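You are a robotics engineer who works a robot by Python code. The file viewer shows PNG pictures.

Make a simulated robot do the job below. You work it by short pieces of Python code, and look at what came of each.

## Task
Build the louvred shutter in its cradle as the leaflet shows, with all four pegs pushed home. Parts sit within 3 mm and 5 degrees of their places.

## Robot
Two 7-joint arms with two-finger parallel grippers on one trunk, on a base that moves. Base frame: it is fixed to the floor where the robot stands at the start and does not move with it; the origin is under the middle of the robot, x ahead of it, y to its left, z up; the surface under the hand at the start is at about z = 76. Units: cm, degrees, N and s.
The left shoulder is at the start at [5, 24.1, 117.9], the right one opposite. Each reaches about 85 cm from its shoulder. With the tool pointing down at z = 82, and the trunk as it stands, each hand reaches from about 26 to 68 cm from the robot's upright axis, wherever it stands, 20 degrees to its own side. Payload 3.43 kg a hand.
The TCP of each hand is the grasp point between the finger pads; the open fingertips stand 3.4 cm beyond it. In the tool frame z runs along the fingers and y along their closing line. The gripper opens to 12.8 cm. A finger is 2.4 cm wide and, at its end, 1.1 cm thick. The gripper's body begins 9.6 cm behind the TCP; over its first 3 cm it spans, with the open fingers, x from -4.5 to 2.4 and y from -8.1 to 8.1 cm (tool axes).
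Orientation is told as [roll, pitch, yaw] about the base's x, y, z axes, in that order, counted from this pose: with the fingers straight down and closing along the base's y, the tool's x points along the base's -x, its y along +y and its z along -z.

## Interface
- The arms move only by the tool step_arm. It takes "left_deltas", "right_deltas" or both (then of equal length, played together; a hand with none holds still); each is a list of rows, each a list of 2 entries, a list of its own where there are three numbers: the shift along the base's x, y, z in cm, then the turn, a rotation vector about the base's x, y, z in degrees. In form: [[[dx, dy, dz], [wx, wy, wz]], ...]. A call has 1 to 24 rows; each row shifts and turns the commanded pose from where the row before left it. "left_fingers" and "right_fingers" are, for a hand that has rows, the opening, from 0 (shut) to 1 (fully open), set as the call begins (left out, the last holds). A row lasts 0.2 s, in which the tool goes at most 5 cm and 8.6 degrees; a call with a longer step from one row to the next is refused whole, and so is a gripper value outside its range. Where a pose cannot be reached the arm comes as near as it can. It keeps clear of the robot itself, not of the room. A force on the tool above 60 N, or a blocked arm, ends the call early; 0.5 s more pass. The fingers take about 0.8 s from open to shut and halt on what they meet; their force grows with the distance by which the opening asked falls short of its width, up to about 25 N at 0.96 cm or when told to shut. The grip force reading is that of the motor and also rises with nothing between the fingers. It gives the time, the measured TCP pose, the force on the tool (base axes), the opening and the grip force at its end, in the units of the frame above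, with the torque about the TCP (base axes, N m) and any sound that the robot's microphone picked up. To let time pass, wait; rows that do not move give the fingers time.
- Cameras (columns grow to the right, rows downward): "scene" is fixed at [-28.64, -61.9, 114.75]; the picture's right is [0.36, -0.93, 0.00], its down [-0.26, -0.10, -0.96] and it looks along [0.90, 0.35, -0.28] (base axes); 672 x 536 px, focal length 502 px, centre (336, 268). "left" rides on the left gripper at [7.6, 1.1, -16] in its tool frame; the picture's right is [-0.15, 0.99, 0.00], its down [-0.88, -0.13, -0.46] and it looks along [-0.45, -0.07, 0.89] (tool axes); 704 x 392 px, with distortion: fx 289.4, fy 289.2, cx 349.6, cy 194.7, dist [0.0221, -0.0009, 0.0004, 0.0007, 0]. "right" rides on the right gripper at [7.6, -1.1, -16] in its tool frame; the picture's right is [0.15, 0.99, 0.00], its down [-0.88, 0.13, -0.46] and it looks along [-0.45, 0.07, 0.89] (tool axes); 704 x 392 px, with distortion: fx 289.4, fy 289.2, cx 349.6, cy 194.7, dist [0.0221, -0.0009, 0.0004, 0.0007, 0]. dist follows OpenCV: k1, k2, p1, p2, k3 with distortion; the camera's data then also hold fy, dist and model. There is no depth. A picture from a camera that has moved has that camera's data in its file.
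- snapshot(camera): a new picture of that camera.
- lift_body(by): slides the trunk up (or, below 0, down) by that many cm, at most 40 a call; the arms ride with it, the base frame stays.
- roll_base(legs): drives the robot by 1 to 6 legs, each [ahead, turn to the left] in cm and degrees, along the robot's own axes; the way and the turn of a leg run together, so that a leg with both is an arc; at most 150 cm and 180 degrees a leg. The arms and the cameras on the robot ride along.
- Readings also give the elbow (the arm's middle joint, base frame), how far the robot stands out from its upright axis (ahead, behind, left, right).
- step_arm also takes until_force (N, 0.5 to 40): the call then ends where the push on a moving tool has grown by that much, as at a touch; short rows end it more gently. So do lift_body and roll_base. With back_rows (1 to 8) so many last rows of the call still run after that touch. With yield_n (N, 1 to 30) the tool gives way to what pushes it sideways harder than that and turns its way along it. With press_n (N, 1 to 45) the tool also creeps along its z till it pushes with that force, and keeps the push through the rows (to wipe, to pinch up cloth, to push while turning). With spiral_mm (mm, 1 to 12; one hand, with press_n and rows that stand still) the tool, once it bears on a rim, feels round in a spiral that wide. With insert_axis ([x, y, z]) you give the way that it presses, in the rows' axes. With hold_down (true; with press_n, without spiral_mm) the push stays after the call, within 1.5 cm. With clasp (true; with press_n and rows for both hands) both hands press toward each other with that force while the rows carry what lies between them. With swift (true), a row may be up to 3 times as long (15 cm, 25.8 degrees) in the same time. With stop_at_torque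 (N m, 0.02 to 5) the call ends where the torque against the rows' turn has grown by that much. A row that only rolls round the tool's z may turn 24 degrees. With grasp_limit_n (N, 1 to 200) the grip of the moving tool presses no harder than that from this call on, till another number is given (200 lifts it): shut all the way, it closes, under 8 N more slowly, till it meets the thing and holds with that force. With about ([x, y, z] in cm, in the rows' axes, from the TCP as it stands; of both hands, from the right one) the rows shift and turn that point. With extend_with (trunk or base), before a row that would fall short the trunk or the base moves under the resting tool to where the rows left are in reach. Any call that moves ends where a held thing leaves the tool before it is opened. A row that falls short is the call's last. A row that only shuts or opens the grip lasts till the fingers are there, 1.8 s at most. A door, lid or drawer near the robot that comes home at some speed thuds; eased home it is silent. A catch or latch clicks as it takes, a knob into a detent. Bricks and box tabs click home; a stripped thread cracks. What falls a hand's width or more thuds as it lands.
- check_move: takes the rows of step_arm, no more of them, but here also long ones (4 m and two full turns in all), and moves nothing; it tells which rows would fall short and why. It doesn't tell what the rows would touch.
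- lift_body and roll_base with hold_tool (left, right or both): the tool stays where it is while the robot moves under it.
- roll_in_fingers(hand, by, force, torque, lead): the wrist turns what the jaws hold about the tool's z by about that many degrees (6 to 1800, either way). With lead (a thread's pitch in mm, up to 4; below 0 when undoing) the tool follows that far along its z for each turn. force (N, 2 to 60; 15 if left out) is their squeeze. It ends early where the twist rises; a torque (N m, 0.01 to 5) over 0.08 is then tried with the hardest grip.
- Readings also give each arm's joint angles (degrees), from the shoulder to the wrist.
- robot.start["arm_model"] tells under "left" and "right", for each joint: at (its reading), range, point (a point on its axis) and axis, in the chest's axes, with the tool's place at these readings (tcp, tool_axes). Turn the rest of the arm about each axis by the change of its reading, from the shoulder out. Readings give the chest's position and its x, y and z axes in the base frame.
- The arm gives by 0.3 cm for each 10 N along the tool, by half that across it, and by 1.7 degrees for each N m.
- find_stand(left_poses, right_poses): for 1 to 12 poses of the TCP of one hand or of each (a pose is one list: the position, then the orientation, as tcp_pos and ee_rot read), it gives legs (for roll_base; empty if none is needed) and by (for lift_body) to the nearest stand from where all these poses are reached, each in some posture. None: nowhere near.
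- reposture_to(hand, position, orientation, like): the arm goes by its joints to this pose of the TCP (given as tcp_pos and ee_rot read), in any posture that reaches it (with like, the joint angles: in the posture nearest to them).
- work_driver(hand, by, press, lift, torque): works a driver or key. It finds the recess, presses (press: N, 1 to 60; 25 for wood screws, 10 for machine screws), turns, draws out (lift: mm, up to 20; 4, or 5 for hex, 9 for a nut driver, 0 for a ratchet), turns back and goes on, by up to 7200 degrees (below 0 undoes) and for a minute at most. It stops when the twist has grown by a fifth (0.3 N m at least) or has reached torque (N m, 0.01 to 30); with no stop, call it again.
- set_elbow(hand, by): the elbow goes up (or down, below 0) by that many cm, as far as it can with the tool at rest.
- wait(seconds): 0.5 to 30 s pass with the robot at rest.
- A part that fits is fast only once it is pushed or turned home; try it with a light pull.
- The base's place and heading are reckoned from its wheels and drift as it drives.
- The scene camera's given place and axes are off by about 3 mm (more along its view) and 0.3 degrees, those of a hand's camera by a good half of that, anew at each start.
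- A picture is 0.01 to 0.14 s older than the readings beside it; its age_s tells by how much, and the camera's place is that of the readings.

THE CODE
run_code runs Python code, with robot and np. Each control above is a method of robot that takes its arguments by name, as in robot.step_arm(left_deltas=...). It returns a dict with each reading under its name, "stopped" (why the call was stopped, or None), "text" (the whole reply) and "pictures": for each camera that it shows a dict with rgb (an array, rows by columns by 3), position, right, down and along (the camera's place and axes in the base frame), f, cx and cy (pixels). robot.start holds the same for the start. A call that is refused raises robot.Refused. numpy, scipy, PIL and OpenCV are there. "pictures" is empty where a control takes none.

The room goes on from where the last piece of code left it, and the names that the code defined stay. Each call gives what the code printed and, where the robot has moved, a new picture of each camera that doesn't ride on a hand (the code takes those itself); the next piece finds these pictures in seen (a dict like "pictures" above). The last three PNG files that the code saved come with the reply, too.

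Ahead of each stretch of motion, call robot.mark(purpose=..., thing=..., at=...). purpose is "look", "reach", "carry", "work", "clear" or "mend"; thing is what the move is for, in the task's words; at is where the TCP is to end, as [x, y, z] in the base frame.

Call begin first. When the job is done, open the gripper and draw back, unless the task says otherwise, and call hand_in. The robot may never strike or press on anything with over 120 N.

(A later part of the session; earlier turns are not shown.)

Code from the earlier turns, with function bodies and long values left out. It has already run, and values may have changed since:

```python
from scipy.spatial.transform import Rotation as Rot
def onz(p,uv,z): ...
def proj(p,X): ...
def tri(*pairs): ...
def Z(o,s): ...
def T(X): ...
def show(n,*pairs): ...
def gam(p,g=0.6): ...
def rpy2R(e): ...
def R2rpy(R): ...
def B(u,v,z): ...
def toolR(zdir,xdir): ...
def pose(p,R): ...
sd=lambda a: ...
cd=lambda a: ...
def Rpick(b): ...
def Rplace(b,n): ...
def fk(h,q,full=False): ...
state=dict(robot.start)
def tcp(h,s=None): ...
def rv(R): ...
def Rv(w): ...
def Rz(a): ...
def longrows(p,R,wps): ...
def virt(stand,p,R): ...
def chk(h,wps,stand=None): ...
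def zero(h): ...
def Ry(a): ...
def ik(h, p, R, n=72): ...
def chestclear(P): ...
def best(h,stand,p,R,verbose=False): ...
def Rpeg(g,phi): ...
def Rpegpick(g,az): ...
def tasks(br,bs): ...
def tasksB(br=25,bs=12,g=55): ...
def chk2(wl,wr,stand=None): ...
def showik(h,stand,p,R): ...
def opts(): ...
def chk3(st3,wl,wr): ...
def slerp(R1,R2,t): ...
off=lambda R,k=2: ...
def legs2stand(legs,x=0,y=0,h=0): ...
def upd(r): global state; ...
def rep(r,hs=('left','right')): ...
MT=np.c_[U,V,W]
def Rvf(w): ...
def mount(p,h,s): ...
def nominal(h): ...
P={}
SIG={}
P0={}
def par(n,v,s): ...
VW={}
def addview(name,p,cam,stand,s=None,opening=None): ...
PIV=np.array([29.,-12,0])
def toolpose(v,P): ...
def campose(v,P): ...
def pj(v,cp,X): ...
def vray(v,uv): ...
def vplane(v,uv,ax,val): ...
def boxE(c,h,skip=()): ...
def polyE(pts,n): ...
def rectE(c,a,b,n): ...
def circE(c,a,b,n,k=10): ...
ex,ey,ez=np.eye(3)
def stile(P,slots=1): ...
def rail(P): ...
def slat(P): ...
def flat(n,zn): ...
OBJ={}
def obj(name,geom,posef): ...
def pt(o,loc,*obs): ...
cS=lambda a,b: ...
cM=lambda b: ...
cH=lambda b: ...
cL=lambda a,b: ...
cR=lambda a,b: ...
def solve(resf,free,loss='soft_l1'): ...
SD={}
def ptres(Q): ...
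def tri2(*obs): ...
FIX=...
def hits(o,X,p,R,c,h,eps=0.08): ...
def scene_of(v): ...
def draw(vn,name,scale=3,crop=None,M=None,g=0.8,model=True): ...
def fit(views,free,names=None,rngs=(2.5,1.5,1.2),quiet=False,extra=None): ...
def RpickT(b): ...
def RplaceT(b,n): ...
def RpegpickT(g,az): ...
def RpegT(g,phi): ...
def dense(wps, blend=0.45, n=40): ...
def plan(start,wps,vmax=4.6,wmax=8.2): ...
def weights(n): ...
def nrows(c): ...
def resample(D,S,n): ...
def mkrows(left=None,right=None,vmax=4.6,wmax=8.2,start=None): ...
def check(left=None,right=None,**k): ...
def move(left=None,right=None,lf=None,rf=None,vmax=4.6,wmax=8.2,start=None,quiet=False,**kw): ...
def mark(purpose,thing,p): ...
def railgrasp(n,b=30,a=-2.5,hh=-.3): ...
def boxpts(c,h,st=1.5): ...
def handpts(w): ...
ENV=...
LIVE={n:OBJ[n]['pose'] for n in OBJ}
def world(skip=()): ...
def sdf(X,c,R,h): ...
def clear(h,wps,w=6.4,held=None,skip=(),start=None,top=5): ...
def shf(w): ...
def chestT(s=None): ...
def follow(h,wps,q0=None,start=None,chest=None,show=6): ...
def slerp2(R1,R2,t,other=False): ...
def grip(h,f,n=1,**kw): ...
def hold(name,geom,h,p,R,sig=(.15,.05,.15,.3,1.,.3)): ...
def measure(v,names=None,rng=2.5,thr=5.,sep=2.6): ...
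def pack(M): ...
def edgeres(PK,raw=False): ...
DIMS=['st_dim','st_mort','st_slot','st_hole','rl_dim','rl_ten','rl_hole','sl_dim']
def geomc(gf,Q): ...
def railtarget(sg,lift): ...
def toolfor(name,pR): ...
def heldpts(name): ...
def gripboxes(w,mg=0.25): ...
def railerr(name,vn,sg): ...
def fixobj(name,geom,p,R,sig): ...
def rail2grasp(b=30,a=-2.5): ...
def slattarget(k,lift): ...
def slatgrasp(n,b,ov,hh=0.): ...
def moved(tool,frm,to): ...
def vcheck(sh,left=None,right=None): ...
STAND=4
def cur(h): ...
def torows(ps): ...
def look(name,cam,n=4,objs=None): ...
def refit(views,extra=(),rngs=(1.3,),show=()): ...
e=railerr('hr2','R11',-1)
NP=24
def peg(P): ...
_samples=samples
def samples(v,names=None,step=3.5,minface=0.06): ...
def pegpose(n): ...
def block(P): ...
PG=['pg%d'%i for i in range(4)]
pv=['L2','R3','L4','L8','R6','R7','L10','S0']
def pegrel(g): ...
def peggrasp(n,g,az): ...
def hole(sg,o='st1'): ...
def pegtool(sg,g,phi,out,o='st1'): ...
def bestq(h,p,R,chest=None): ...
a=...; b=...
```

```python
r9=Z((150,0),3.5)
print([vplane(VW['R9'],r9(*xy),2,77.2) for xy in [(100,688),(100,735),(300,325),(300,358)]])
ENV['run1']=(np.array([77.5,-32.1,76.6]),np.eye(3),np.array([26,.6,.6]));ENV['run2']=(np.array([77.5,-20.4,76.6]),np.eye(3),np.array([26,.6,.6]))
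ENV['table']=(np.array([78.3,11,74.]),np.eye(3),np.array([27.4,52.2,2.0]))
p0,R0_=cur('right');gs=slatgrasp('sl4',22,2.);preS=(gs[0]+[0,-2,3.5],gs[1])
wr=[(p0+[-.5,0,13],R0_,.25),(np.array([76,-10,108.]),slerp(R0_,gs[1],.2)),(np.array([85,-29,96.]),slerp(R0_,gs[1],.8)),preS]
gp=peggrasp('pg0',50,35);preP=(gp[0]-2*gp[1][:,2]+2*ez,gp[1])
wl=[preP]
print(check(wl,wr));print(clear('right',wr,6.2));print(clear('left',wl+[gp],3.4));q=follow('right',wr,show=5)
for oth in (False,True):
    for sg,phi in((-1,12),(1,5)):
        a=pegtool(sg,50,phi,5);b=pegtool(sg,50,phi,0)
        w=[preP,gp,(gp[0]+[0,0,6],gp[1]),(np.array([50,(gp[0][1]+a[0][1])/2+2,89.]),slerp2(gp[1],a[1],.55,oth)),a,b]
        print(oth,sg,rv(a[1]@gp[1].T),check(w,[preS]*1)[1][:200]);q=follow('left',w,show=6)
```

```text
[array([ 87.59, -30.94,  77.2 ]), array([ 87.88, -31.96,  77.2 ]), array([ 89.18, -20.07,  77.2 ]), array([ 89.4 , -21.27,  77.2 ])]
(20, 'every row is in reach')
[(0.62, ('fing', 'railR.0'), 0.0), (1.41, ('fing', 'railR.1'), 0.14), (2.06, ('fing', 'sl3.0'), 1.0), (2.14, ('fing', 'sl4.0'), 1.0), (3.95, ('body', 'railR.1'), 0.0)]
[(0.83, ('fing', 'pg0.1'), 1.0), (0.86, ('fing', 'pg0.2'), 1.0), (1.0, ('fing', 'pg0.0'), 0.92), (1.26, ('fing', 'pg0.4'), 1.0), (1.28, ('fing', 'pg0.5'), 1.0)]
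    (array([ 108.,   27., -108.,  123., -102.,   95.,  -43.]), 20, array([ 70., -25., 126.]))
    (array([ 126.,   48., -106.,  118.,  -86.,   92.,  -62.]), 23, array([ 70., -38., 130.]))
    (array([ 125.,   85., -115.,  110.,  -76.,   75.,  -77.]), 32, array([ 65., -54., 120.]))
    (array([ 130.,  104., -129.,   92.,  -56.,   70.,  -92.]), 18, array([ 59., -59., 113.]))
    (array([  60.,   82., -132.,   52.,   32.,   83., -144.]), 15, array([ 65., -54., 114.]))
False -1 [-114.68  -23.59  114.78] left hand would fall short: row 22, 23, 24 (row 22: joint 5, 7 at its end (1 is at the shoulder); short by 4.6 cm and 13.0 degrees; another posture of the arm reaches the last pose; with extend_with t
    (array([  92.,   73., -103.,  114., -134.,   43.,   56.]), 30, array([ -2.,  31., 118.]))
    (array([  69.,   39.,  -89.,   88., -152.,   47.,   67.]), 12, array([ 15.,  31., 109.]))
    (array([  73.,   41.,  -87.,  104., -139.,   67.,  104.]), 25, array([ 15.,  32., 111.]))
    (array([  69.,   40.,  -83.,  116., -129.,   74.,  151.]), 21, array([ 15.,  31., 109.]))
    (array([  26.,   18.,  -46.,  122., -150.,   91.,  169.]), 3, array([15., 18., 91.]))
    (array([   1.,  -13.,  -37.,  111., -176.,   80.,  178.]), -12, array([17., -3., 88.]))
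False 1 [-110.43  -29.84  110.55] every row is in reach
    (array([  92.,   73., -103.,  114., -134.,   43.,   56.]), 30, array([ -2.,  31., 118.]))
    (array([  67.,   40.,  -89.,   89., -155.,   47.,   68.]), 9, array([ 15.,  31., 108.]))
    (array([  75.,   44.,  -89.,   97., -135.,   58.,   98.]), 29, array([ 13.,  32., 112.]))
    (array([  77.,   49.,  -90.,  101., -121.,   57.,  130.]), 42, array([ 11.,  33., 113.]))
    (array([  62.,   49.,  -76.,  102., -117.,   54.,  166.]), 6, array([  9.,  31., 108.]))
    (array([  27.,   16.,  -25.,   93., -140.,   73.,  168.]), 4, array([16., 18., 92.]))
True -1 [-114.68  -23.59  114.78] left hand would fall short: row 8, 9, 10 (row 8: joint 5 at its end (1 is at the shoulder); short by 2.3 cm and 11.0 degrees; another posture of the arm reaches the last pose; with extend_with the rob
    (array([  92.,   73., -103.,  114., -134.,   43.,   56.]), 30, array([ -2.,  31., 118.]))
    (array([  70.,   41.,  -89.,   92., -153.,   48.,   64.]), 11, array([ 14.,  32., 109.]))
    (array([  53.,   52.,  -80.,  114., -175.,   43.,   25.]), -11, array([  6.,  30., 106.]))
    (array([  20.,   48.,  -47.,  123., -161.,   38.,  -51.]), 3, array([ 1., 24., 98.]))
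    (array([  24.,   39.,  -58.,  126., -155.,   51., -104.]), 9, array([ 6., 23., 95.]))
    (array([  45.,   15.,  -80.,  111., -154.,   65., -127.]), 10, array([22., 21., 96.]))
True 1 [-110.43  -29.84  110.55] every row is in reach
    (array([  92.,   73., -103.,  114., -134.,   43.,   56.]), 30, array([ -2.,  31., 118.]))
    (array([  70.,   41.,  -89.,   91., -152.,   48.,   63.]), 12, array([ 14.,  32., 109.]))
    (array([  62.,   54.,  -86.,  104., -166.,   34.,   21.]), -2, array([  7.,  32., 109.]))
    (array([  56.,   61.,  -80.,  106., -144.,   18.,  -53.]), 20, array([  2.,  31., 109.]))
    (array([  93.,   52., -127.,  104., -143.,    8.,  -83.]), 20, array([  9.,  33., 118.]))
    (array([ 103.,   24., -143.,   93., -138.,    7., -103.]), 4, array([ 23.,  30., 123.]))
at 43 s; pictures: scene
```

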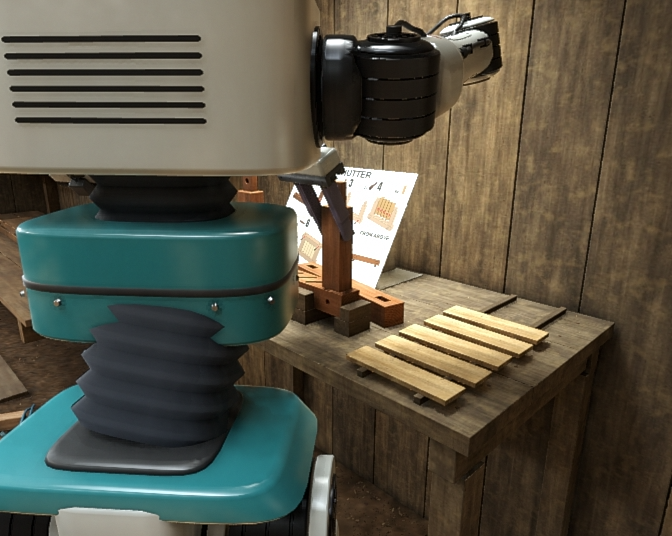

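```python
def lists(h,p,R,chest=None,mm=8):
    c,Rc=chest or chestT();r=ik(h,Rc.T@(p-c),Rc.T@R,24)
    if r is None: print('   out');return
    q,E,Wp,m,S=r;cl=np.min([chestclear(E*(1-t)+Wp*t) for t in (0,.25,.5,.75,1)]+[chestclear(S*(1-t)+E*t) for t in (.6,.8)],axis=0)-5
    for i in np.where((m>mm)&(cl>1)&(np.abs(q[:,1])<100))[0]: print('   ',q[i].round(0),'m %.0f cl %.1f'%(m[i],cl[i]),'E',(c+Rc@E[i]).round(0))
print('pick');lists('left',*gp)
print('R');lists('left',*pegtool(-1,50,12,3))
print('TR');a=pegtool(-1,50,70,3);lists('left',a[0]+[0,0,20.6],a[1])
```

```text
pick
    [  29.   16.  -25.   85.   11.  -57. -161.] m 11 cl 9.2 E [17. 19. 92.]
    [  35.   24.  -38.   85.   16.  -55. -149.] m 23 cl 11.7 E [15. 23. 95.]
    [  43.   31.  -53.   85.   19.  -52. -137.] m 35 cl 13.8 E [14. 26. 99.]
    [  54.   36.  -70.   85.   22.  -48. -125.] m 47 cl 15.3 E [ 14.  29. 103.]
    [  66.   38.  -89.   85.   24.  -44. -112.] m 58 cl 16.2 E [ 15.  31. 107.]
    [  78.   36. -108.   85.   25.  -40.  -98.] m 39 cl 16.4 E [ 17.  31. 112.]
    [  89.   32. -125.   85.   24.  -36.  -82.] m 22 cl 15.9 E [ 20.  31. 116.]
    [  66.   38.  -89.   85. -156.   44.   68.] m 8 cl 16.2 E [ 15.  31. 107.]
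    [  78.   36. -108.   85. -155.   40.   82.] m 9 cl 16.4 E [ 17.  31. 112.]
R
    [ 17.   9. -56. 117.  15. -76.  27.] m 27 cl 3.0 E [15. 11. 89.]
    [ 28.  15. -67. 117.  19. -73.  40.] m 27 cl 5.7 E [17. 17. 91.]
    [ 41.  19. -79. 117.  23. -68.  52.] m 27 cl 7.0 E [19. 21. 95.]
    [ 54.  20. -91. 117.  25. -63.  65.] m 27 cl 7.5 E [ 22.  25. 100.]
    [  67.   18. -104.  117.   26.  -57.   79.] m 27 cl 7.5 E [ 25.  26. 106.]
    [  80.   14. -115.  117.   25.  -52.   93.] m 27 cl 7.5 E [ 28.  26. 111.]
    [  91.    8. -126.  117.   22.  -46.  109.] m 21 cl 7.5 E [ 31.  25. 117.]
    [ 100.   -0. -134.  117.   17.  -42.  127.] m 13 cl 7.5 E [ 34.  21. 122.]
    [  54.   20.  -91.  117. -155.   63. -115.] m 9 cl 7.5 E [ 22.  25. 100.]
    [  67.   18. -104.  117. -154.   57. -101.] m 10 cl 7.5 E [ 25.  26. 106.]
    [  80.   14. -115.  117. -155.   52.  -87.] m 9 cl 7.5 E [ 28.  26. 111.]
TR
    [ 19.   1. -21. 118.  70. -82.  37.] m 24 cl 3.7 E [19. 10. 89.]
    [ 24.  12. -30. 118.  77. -70.  41.] m 26 cl 7.5 E [16. 16. 91.]
    [ 32.  22. -40. 118.  83. -57.  44.] m 26 cl 10.9 E [15. 21. 94.]
    [ 42.  31. -53. 118.  90. -44.  45.] m 26 cl 13.7 E [14. 26. 98.]
    [ 56.  37. -69. 118.  98. -31.  43.] m 26 cl 15.7 E [ 14.  29. 104.]
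    [ 71.  40. -87. 118. 114. -19.  35.] m 26 cl 16.8 E [ 15.  32. 110.]
    [ 102.   34. -122.  118. -127.  -14.  -72.] m 25 cl 16.1 E [ 19.  31. 122.]
    [ 113.   26. -136.  118. -104.  -26.  -88.] m 11 cl 14.6 E [ 21.  29. 128.]
    [  19.    1.  -21.  118. -110.   82. -143.] m 24 cl 3.7 E [19. 10. 89.]
    [  24.   12.  -30.  118. -103.   70. -139.] m 26 cl 7.5 E [16. 16. 91.]
    [  32.   22.  -40.  118.  -97.   57. -136.] m 26 cl 10.9 E [15. 21. 94.]
    [  42.   31.  -53.  118.  -90.   44. -135.] m 26 cl 13.7 E [14. 26. 98.]
    [  56.   37.  -69.  118.  -82.   31. -137.] m 26 cl 15.7 E [ 14.  29. 104.]
    [  71.   40.  -87.  118.  -66.   19. -145.] m 26 cl 16.8 E [ 15.  32. 110.]
    [ 102.   34. -122.  118.   53.   14.  108.] m 25 cl 16.1 E [ 19.  31. 122.]
    [ 113.   26. -136.  118.   76.   26.   92.] m 11 cl 14.6 E [ 21.  29. 128.]
at 43 s; pictures: none, as the robot has not moved
```

```python
ENV['run1']=(np.array([77.5,-31.45,76.6]),np.eye(3),np.array([26,.6,.6]));ENV['run2']=(np.array([77.5,-20.7,76.6]),np.eye(3),np.array([26,.6,.6]))
def nearq(h,p,R,like):
    c,Rc=chestT();q=ik(h,Rc.T@(p-c),Rc.T@R,180)[0];return q[np.argmin(((q-like)**2).sum(1))]
def jointpath(h,q1,n=16):
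    c,Rc=chestT();q0=np.array(state[h+'_joint angles']);out=[]
    for t in np.linspace(0,1,n):
        p,R=fk(h,q0+(q1-q0)*t);out.append((c+Rc@p,Rc@Rot.from_matrix(R).as_matrix(),0.01))
    return out
preP=(gp[0]-3*gp[1][:,2]+2.5*ez,gp[1])
q1=nearq('left',*preP,np.array([60,38,-82,90,24,-44,-116]));print(q1)
jp=jointpath('left',q1);print(np.array([x[0] for x in jp[::3]]));print(clear('left',jp[1:],4.4))
c=check(right=wr+[gs]);print(c)
if c[1].startswith('every'):
    mark('clear','rail',wr[0][0]);r=grip('right',6.2/12.8)
    mark('reach','slat',gs[0]);r=move(right=wr)
    look('R13','right');M=fit(['R13'],['n_R13'],rngs=(2,1.3));draw('R13','a.png',2.5)
```

```text
[  63.87   42.69  -80.79   95.39   26.63  -52.43 -116.67]
[[ 42.59  43.45  96.93]
 [ 50.47  32.86  97.53]
 [ 56.64  29.01 103.34]
 [ 60.35  33.09 106.16]
 [ 60.66  38.91 100.29]
 [ 57.05  37.89  87.95]]
[(2.19, ('fing', 'railL.1'), 0.48), (3.59, ('fing', 'pg0.0'), 1.0), (3.6, ('fing', 'pg0.2'), 1.0), (3.72, ('fing', 'pg0.1'), 1.0), (4.16, ('fing', 'railL.0'), 0.41)]
(21, 'every row is in reach')
t 44.4 stopped None base [12.05, -26.62, 17.2] chest [11.97, -26.67, 117.85]
  right uvz [63.02 -2.91 97.06] rot [-0.1, -29.9, -24.2] F [ 1.09 -0.71  0.5 ] M [-0.01  0.    0.  ] open 6.16 gf 0.0 q [105.1, 27.3, -105.5, 123.5, -103.8, 97.6, -43.5]
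   {"right joints allow a turn about the tool's z of": [220.0, -130.0]}
right rows 20 err [ 0.06 -0.11 -0.31] [ 0.41 -0.4   0.19]
t 48.9 stopped None base [12.04, -26.62, 17.2] chest [12.03, -26.69, 117.91]
  right uvz [ 83.7  -39.06  82.07] rot [1.1, 68.4, -112.9] F [-0.47 -0.65 -0.2 ] M [-0.02 -0.02  0.  ] open 6.16 gf 0.0 q [60.7, 81.0, -135.1, 50.8, 34.6, 84.3, -145.3]
   {"right joints allow a turn about the tool's z of": [310.0, -30.0]}
{'R13': (778, 0.09)}
at 49 s; pictures: scene, a.png
```

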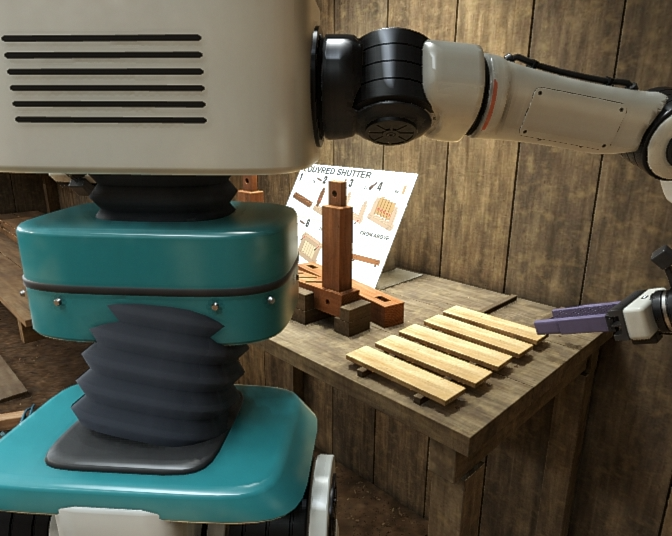

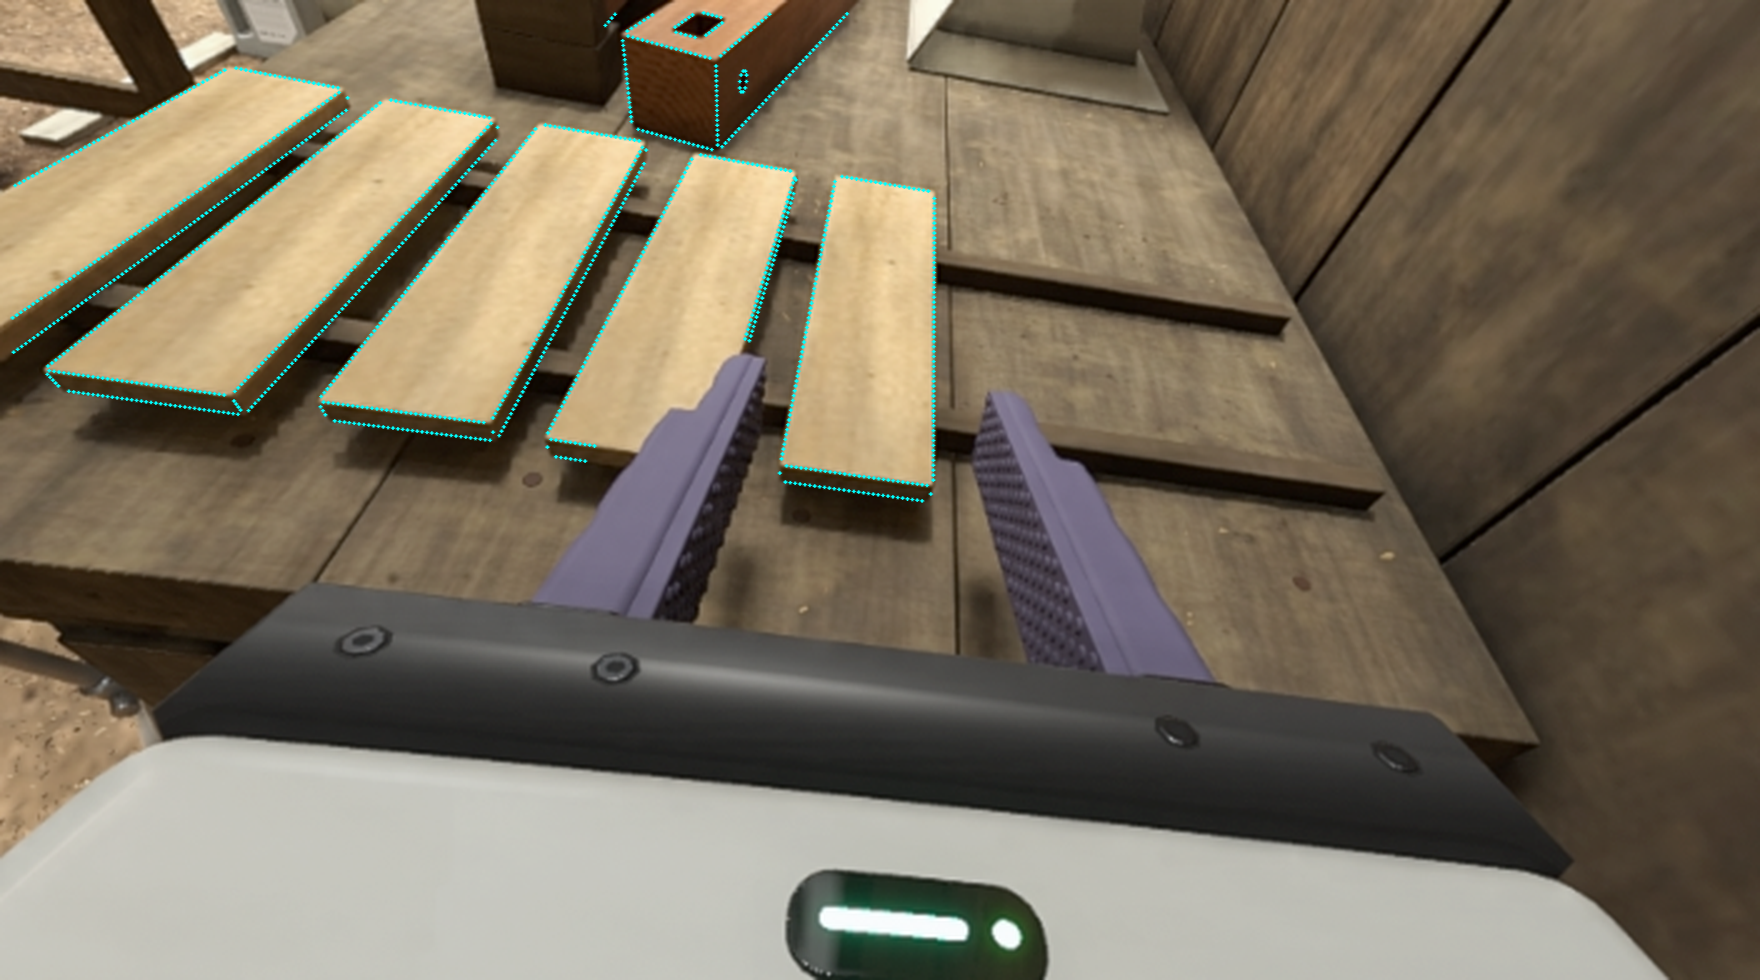

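```python
gp=peggrasp('pg3',50,42);preP=(gp[0]-3*gp[1][:,2]+2.5*ez,gp[1])
lists('left',*preP,mm=25)
q1=nearq('left',*preP,np.array([60,38,-75,55,24,-35,-120]));print(q1)
jp=jointpath('left',q1);print(np.array([x[0] for x in jp[::3]]));print(clear('left',jp[1:],4.4))
print(bestq('left',*gp))
```

```text
[  67.   36.  -75.   61.   44.  -38. -140.] m 32 cl 16.1 E [ 16.  31. 108.]
    [  76.   37.  -94.   61.   49.  -32. -131.] m 41 cl 16.5 E [ 17.  31. 112.]
    [  85.   35. -112.   61.   53.  -26. -121.] m 35 cl 16.4 E [ 18.  32. 115.]
    [  67.   36.  -75.   61. -136.   38.   40.] m 28 cl 16.1 E [ 16.  31. 108.]
    [  76.   37.  -94.   61. -131.   32.   49.] m 33 cl 16.5 E [ 17.  31. 112.]
    [  85.   35. -112.   61. -127.   26.   59.] m 35 cl 16.4 E [ 18.  32. 115.]
[  67.32   36.53  -76.31   60.93   44.    -37.54 -139.5 ]
[[ 42.68  43.43  97.04]
 [ 50.43  37.82  97.47]
 [ 57.54  38.47 103.17]
 [ 60.99  46.22 106.15]
 [ 60.06  54.37 100.42]
 [ 57.28  53.95  87.96]]
[(2.9, ('fing', 'pg2.2'), 1.0), (2.95, ('fing', 'pg2.1'), 1.0), (3.07, ('fing', 'pg2.0'), 1.0), (3.61, ('fing', 'pg3.0'), 1.0), (3.62, ('fing', 'pg3.2'), 1.0)]
(array([  74.,   28.,  -99.,   44., -122.,   23.,   43.]), 42, np.float64(25.3))
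at 49 s; pictures: none, as the robot has not moved
```

```python
def tobase(p,R):
    o=P['o_%d'%STAND];Ro=Rvf([0,0,-o[2]]);p=PIV+Ro@(p-PIV-np.array([o[0],o[1],0]));return (MT@p).tolist(),R2rpy(MT@Ro@R).tolist()
mark('reach','peg',gp[0])
pb,eb=tobase(*preP)
r=upd(robot.reposture_to(hand='left',position=pb,orientation=eb,like=q1.tolist()));rep(r,['left']);print(cur('left')[0]-preP[0],rv(cur('left')[1]@preP[1].T))
look('L14','left');M=fit(['L14'],['n_L14'],rngs=(2,1.3));draw('L14','a.png',2.5);draw('L14','b.png',8,(290,90,470,230))
```

```text
t 53.4 stopped None base [12.04, -26.62, 17.2] chest [11.93, -26.54, 118.18]
  left uvz [57.19 53.95 87.9 ] rot [-0.1, 50.0, -162.5] F [-0.35  0.28  0.3 ] M [-0.    0.01  0.  ] open 4.44 gf 0.1 q [67.2, 36.7, -76.5, 61.1, 43.8, -37.2, -139.3]
[-0.02 -0.03 -0.05] [ 0.05  0.04 -0.04]
{'L14': (37, 0.19)}
at 53 s; pictures: scene, a.png, b.png
```

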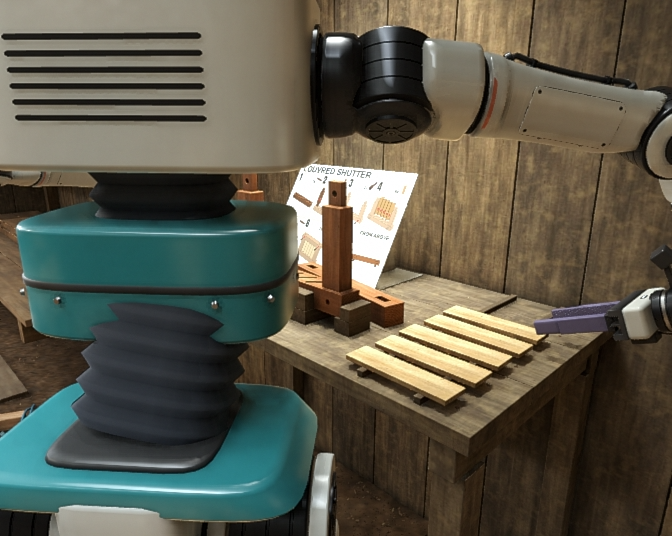

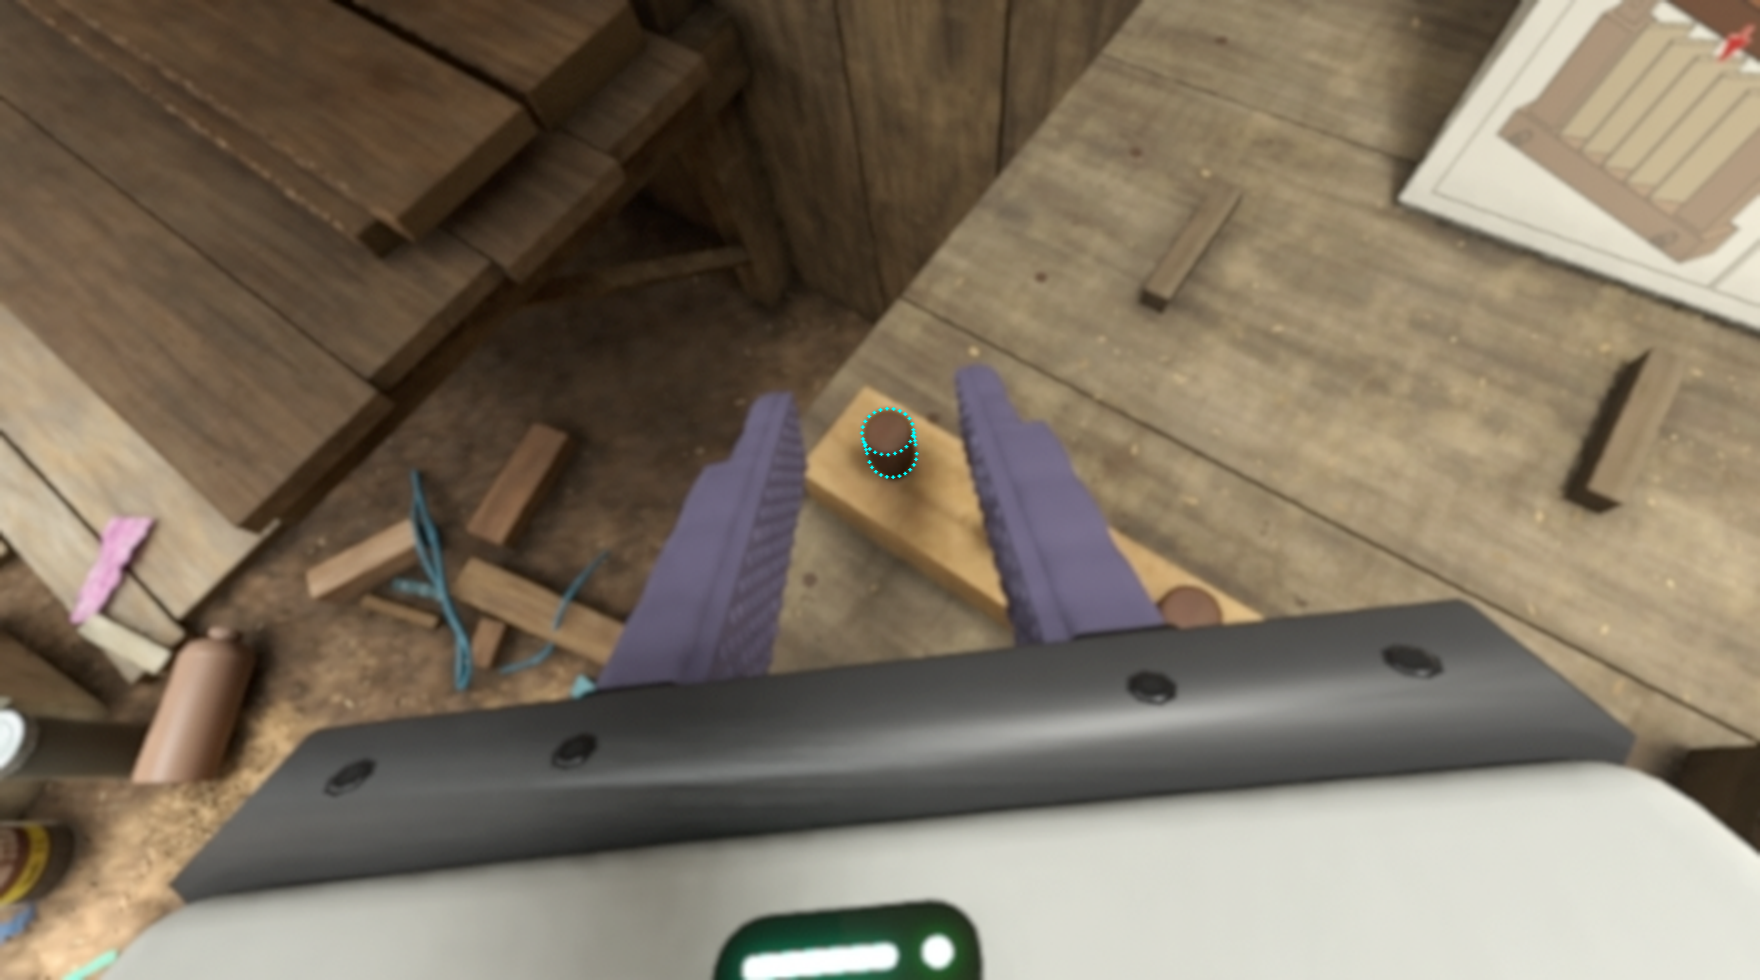

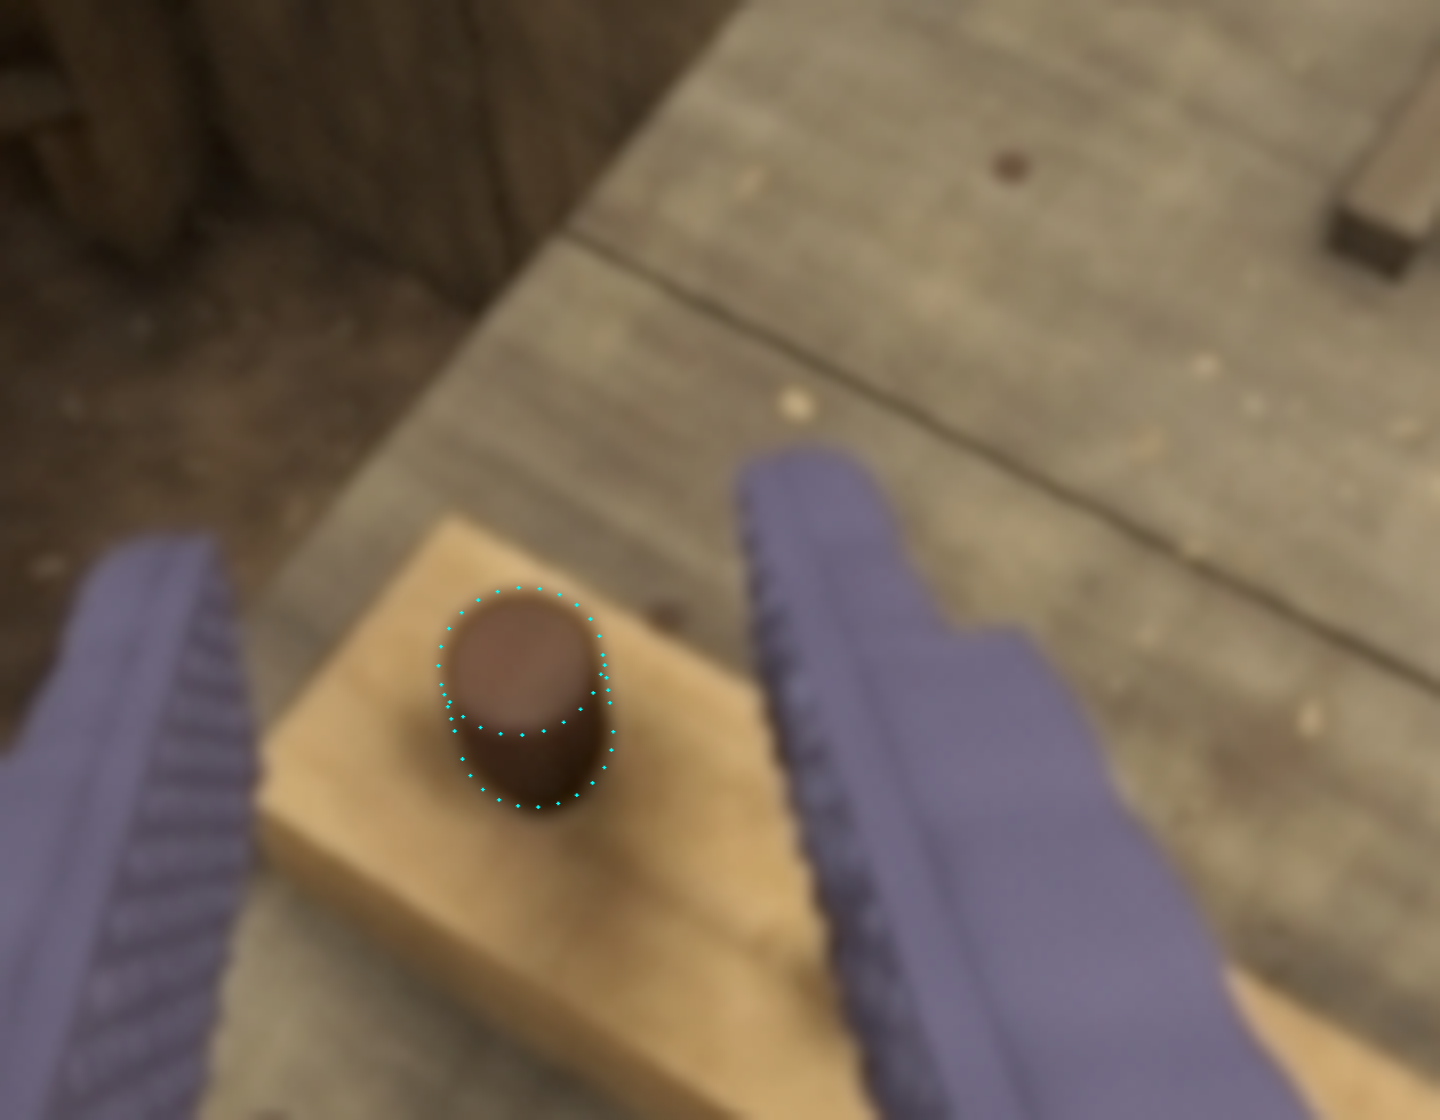

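```python
print(clear('left',[gp],3.2,skip=('pg3',)))
mark('reach','peg',gp[0])
r=move(left=[gp],lf=3.2/12.8,vmax=2.,start={'left':toolpose(VW['L14'],P)})
look('L15','left');M=fit(['L15'],['n_L15'],rngs=(2,1.3));tp=toolpose(VW['L15'],P);print(tp[1].T@(OBJ['pg3']['pose'](P)[0]-tp[0]),pegrel(50)[0])
r=grip('left',0)
def holdpeg(name,src):
    p,R=OBJ[src]['pose'](P);tp,tR=cur('left');p=p-tR[:,1]*((p-tp)@tR[:,1])
    hold(name,peg,'left',p,R,sig=(.1,.05,.1,.5,1.,.5));del LIVE[src]
holdpeg('hp1','pg3')
look('L16','left');M=fit(['L16'],['h_hp1'],rngs=(2,1.3));draw('L15','a.png',8,(290,110,420,230),g=.6);draw('L16','b.png',8,(290,110,420,230),g=.6)
```

```text
[(1.11, ('fing', 'pg2.2'), 1.0), (1.21, ('fing', 'pg2.1'), 1.0), (1.32, ('fing', 'pg2.0'), 1.0), (1.47, ('fing', 'pegblk'), 1.0), (2.62, ('fing', 'pg2.5'), 1.0)]
left rows 4 err [ 0.05 -0.3   0.12] [ 0.05  0.04 -0.04]
t 54.5 stopped None base [12.04, -26.62, 17.2] chest [11.93, -26.54, 118.18]
  left uvz [58.96 55.22 83.64] rot [-0.1, 50.0, -162.5] F [ 0.02  0.45 -0.3 ] M [-0.02  0.02 -0.02] open 3.22 gf 0.0 q [65.9, 28.1, -77.3, 44.4, 48.6, -29.1, -146.8]
   {"left joints allow a turn about the tool's z of": [60.0, -360.0]}
{'L15': (36, 0.24)}
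[-1.58 -0.2   3.67] [-1.46  0.    3.51]
t 55.3 stopped None base [12.05, -26.62, 17.2] chest [11.93, -26.54, 118.18]
  left uvz [59.01 55.45 83.8 ] rot [-0.1, 50.0, -162.5] F [0.94 0.1  0.2 ] M [ 0.01  0.   -0.01] open 1.66 gf 24.9 q [65.9, 28.2, -77.3, 44.4, 48.8, -29.0, -146.9]
   {"left joints allow a turn about the tool's z of": [60.0, -360.0]}
{'L16': (28, 0.3)}
  h_hp1 [0.029, -0.009, 0.028, 0.04, -3.491, 0.051] +- [0.03 0.02 0.08 0.49 0.63 0.48]
at 55 s; pictures: scene, a.png, b.png
```

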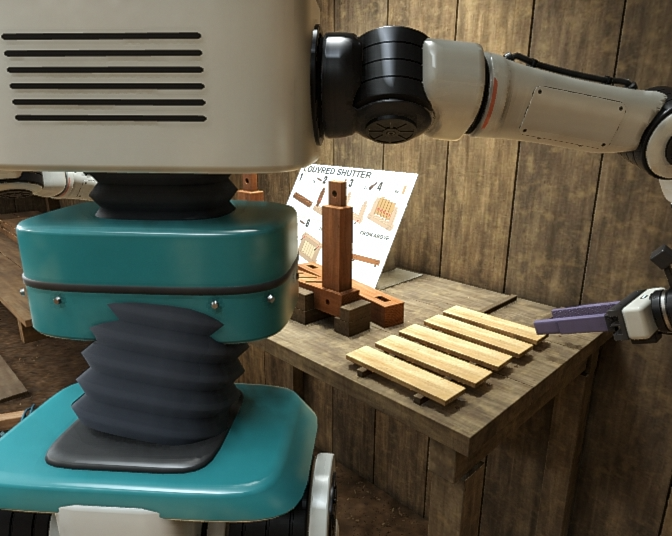

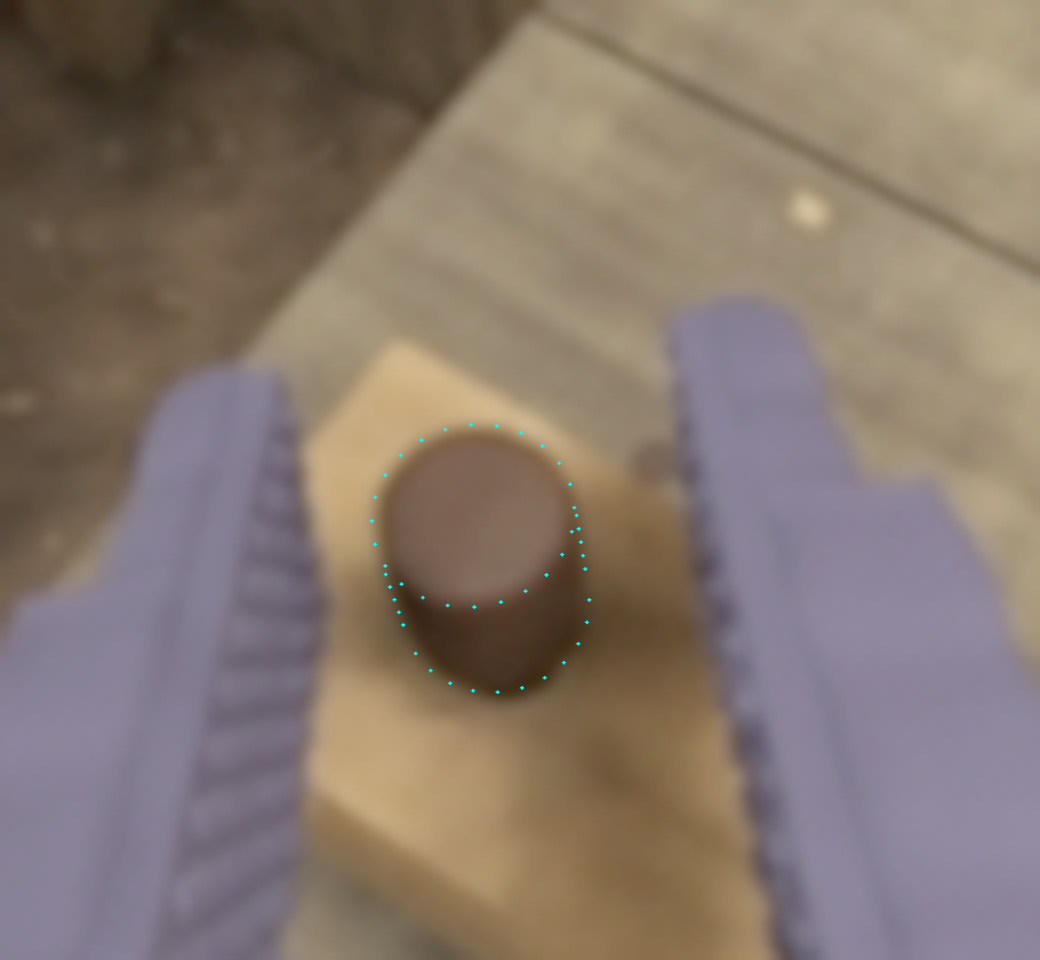

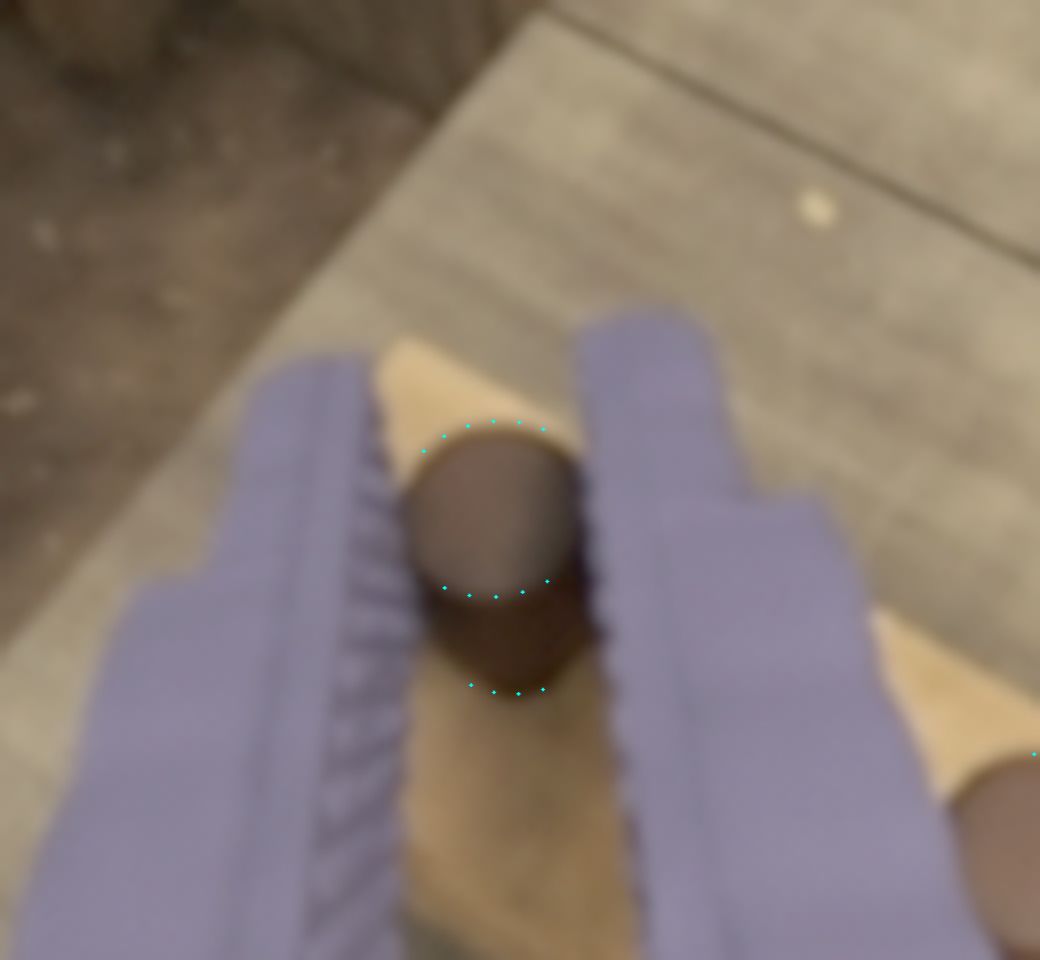

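```python
P['h_hp1'][:]=0
def pegtarget(name,sg,phi,out,o='st1'):
    # tool pose that puts the held peg on the hole's axis, its head's underside `out` before the face
    c,d=hole(sg,o);a,Ra=OBJ[name]['rel'](P);R=Rvf([0,0,np.degrees(np.arctan2(d[1],d[0]))])@RpegT(50,phi)
    ax=R@(-Ra[:,2]);w=np.cross(ax,d);R=Rvf(np.degrees(w))@R
    return c-out*d-R@a,R
def pegerr(name,vn,sg,o='st1'):
    p,R=OBJ[name]['pose'](P,VW[vn]);c,d=hole(sg,o)
    return 'tip',p-R[:,2]*P['pg_dim'][3]-c,'head',p-c,'tilt',np.degrees(np.cross(d,-R[:,2]))
p0,R0_=cur('left');a=pegtarget('hp1',-1,12,5.0)
for oth in (False,True):
    w=[(p0+[0,0,7],R0_,.3),(np.array([52,36,91.]),slerp2(R0_,a[1],.4,oth)),(np.array([50,8,88.]),slerp2(R0_,a[1],.9,oth)),a]
    print(oth,check(w+[pegtarget('hp1',-1,12,0)]));print(clear('left',w,1.7,heldpts('hp1'),('hp1','pegblk','table'),top=6));q=follow('left',w,show=6)
```

```text
False (24, 'every row is in reach')
[(-1.23, ('held', 'pegblk'), 0.0), (0.1, ('held', 'table'), 0.0), (0.76, ('held', 'cr0'), 0.93), (0.95, ('held', 'st1.0'), 1.0), (0.98, ('held', 'pg2.1'), 0.15), (1.01, ('held', 'pg2.0'), 0.15)]
    (array([  66.,   27.,  -77.,   43.,   49.,  -29., -148.]), 24, array([ 21.,  29., 107.]))
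    (array([  69.,   38.,  -73.,   73.,   45.,  -55., -118.]), 54, array([ 16.,  31., 109.]))
    (array([ 66.,  41., -69.,  93.,  50., -73., -78.]), 42, array([ 14.,  31., 109.]))
    (array([ 60.,  42., -67., 110.,  57., -77., -29.]), 38, array([ 13.,  31., 107.]))
    (array([ 52.,  39., -70., 123.,  49., -72.,  16.]), 43, array([ 13.,  29., 103.]))
    (array([ 36.,  21., -77., 121.,  20., -69.,  51.]), 44, array([16., 21., 95.]))
True (29, 'left hand would fall short: row 17, 18, 19, 20, 21, 22, 23, 24 (row 17: joint 3, 7 at its end (1 is at the shoulder); short by 1.2 cm and 4.0 degrees; another posture of the arm reaches the last pose; with extend_with the robot looks for a place from which the rows are in reach)')
[(-1.23, ('held', 'pegblk'), 0.0), (0.1, ('held', 'table'), 0.0), (0.62, ('held', 'cr0'), 0.96), (0.95, ('held', 'st1.0'), 1.0), (1.6, ('fing', 'pg2.2'), 0.0), (1.63, ('fing', 'pg2.1'), 0.0)]
    (array([  66.,   27.,  -77.,   43.,   49.,  -29., -148.]), 24, array([ 21.,  29., 107.]))
    (array([  61.,   47.,  -75.,   84.,   25.,  -35., -150.]), 22, array([ 10.,  31., 108.]))
    (array([  69.,   58.,  -97.,  105.,   -4.,  -27., -150.]), 22, array([  5.,  32., 112.]))
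    (array([  94.,   54., -133.,  118.,  -31.,  -28., -156.]), 14, array([  8.,  33., 118.]))
    (array([ 113.,   24., -156.,  127.,  -31.,  -40., -168.]), -9, array([ 22.,  29., 127.]))
    (array([ 122.,  -31., -154.,  121.,   -7.,  -43., -173.]), -8, array([ 38.,   5., 130.]))
at 55 s; pictures: scene
```

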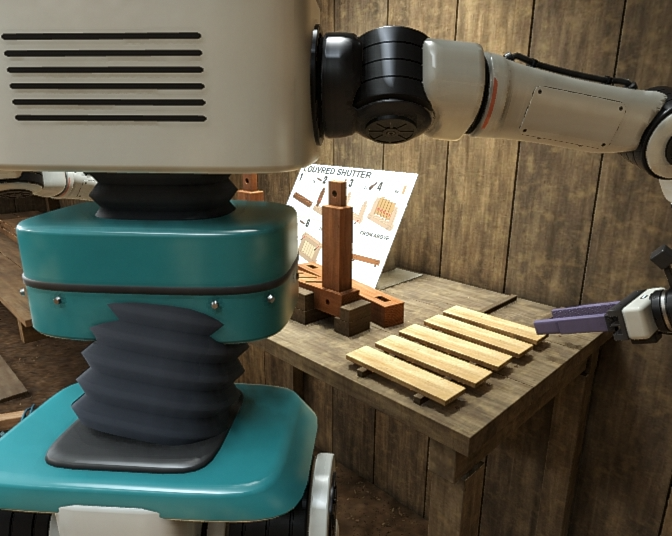

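```python
up=(p0+[0,0,5.],R0_)
w=[(p0+[-3,-2,9],slerp(R0_,a[1],.08)),(np.array([51,34,91.]),slerp(R0_,a[1],.42)),(np.array([48,3,87.]),slerp(R0_,a[1],.93)),a]
c=check([up]+w);print(c);print(clear('left',w,1.7,heldpts('hp1'),('hp1',),start=up,top=6))
mark('carry','peg',pegtarget('hp1',-1,12,0)[0])
r=move(left=[up],vmax=2.5,quiet=True)
r=move(left=w,start={'left':up})
look('L17','left');draw('L17','a.png',2.5,g=.6);draw('L17','b.png',8,(290,130,420,260),g=.5,model=False)
```

```text
(23, 'every row is in reach')
[(0.95, ('held', 'st1.0'), 1.0), (1.77, ('held', 'cr0'), 0.95), (2.15, ('held', 'pegblk'), 0.0), (2.51, ('held', 'railR.0'), 1.0), (2.69, ('held', 'railR.2'), 1.0), (2.74, ('held', 'pg2.1'), 0.1)]
left rows 22 err [-0.1  -0.18 -0.17] [-0.06 -0.04  0.14]
t 61.3 stopped None base [12.04, -26.61, 17.2] chest [11.98, -26.61, 117.74]
  left uvz [53.27 -2.76 82.8 ] rot [-15.6, -39.0, -14.1] F [-0.37  0.82 -0.4 ] M [-0.02 -0.01  0.  ] open 1.66 gf 25.3 q [20.4, 16.0, -62.5, 121.5, 16.0, -74.5, 34.9]
   {"left joints allow a turn about the tool's z of": [330.0, -50.0]}
at 61 s; pictures: scene, a.png, b.png
```

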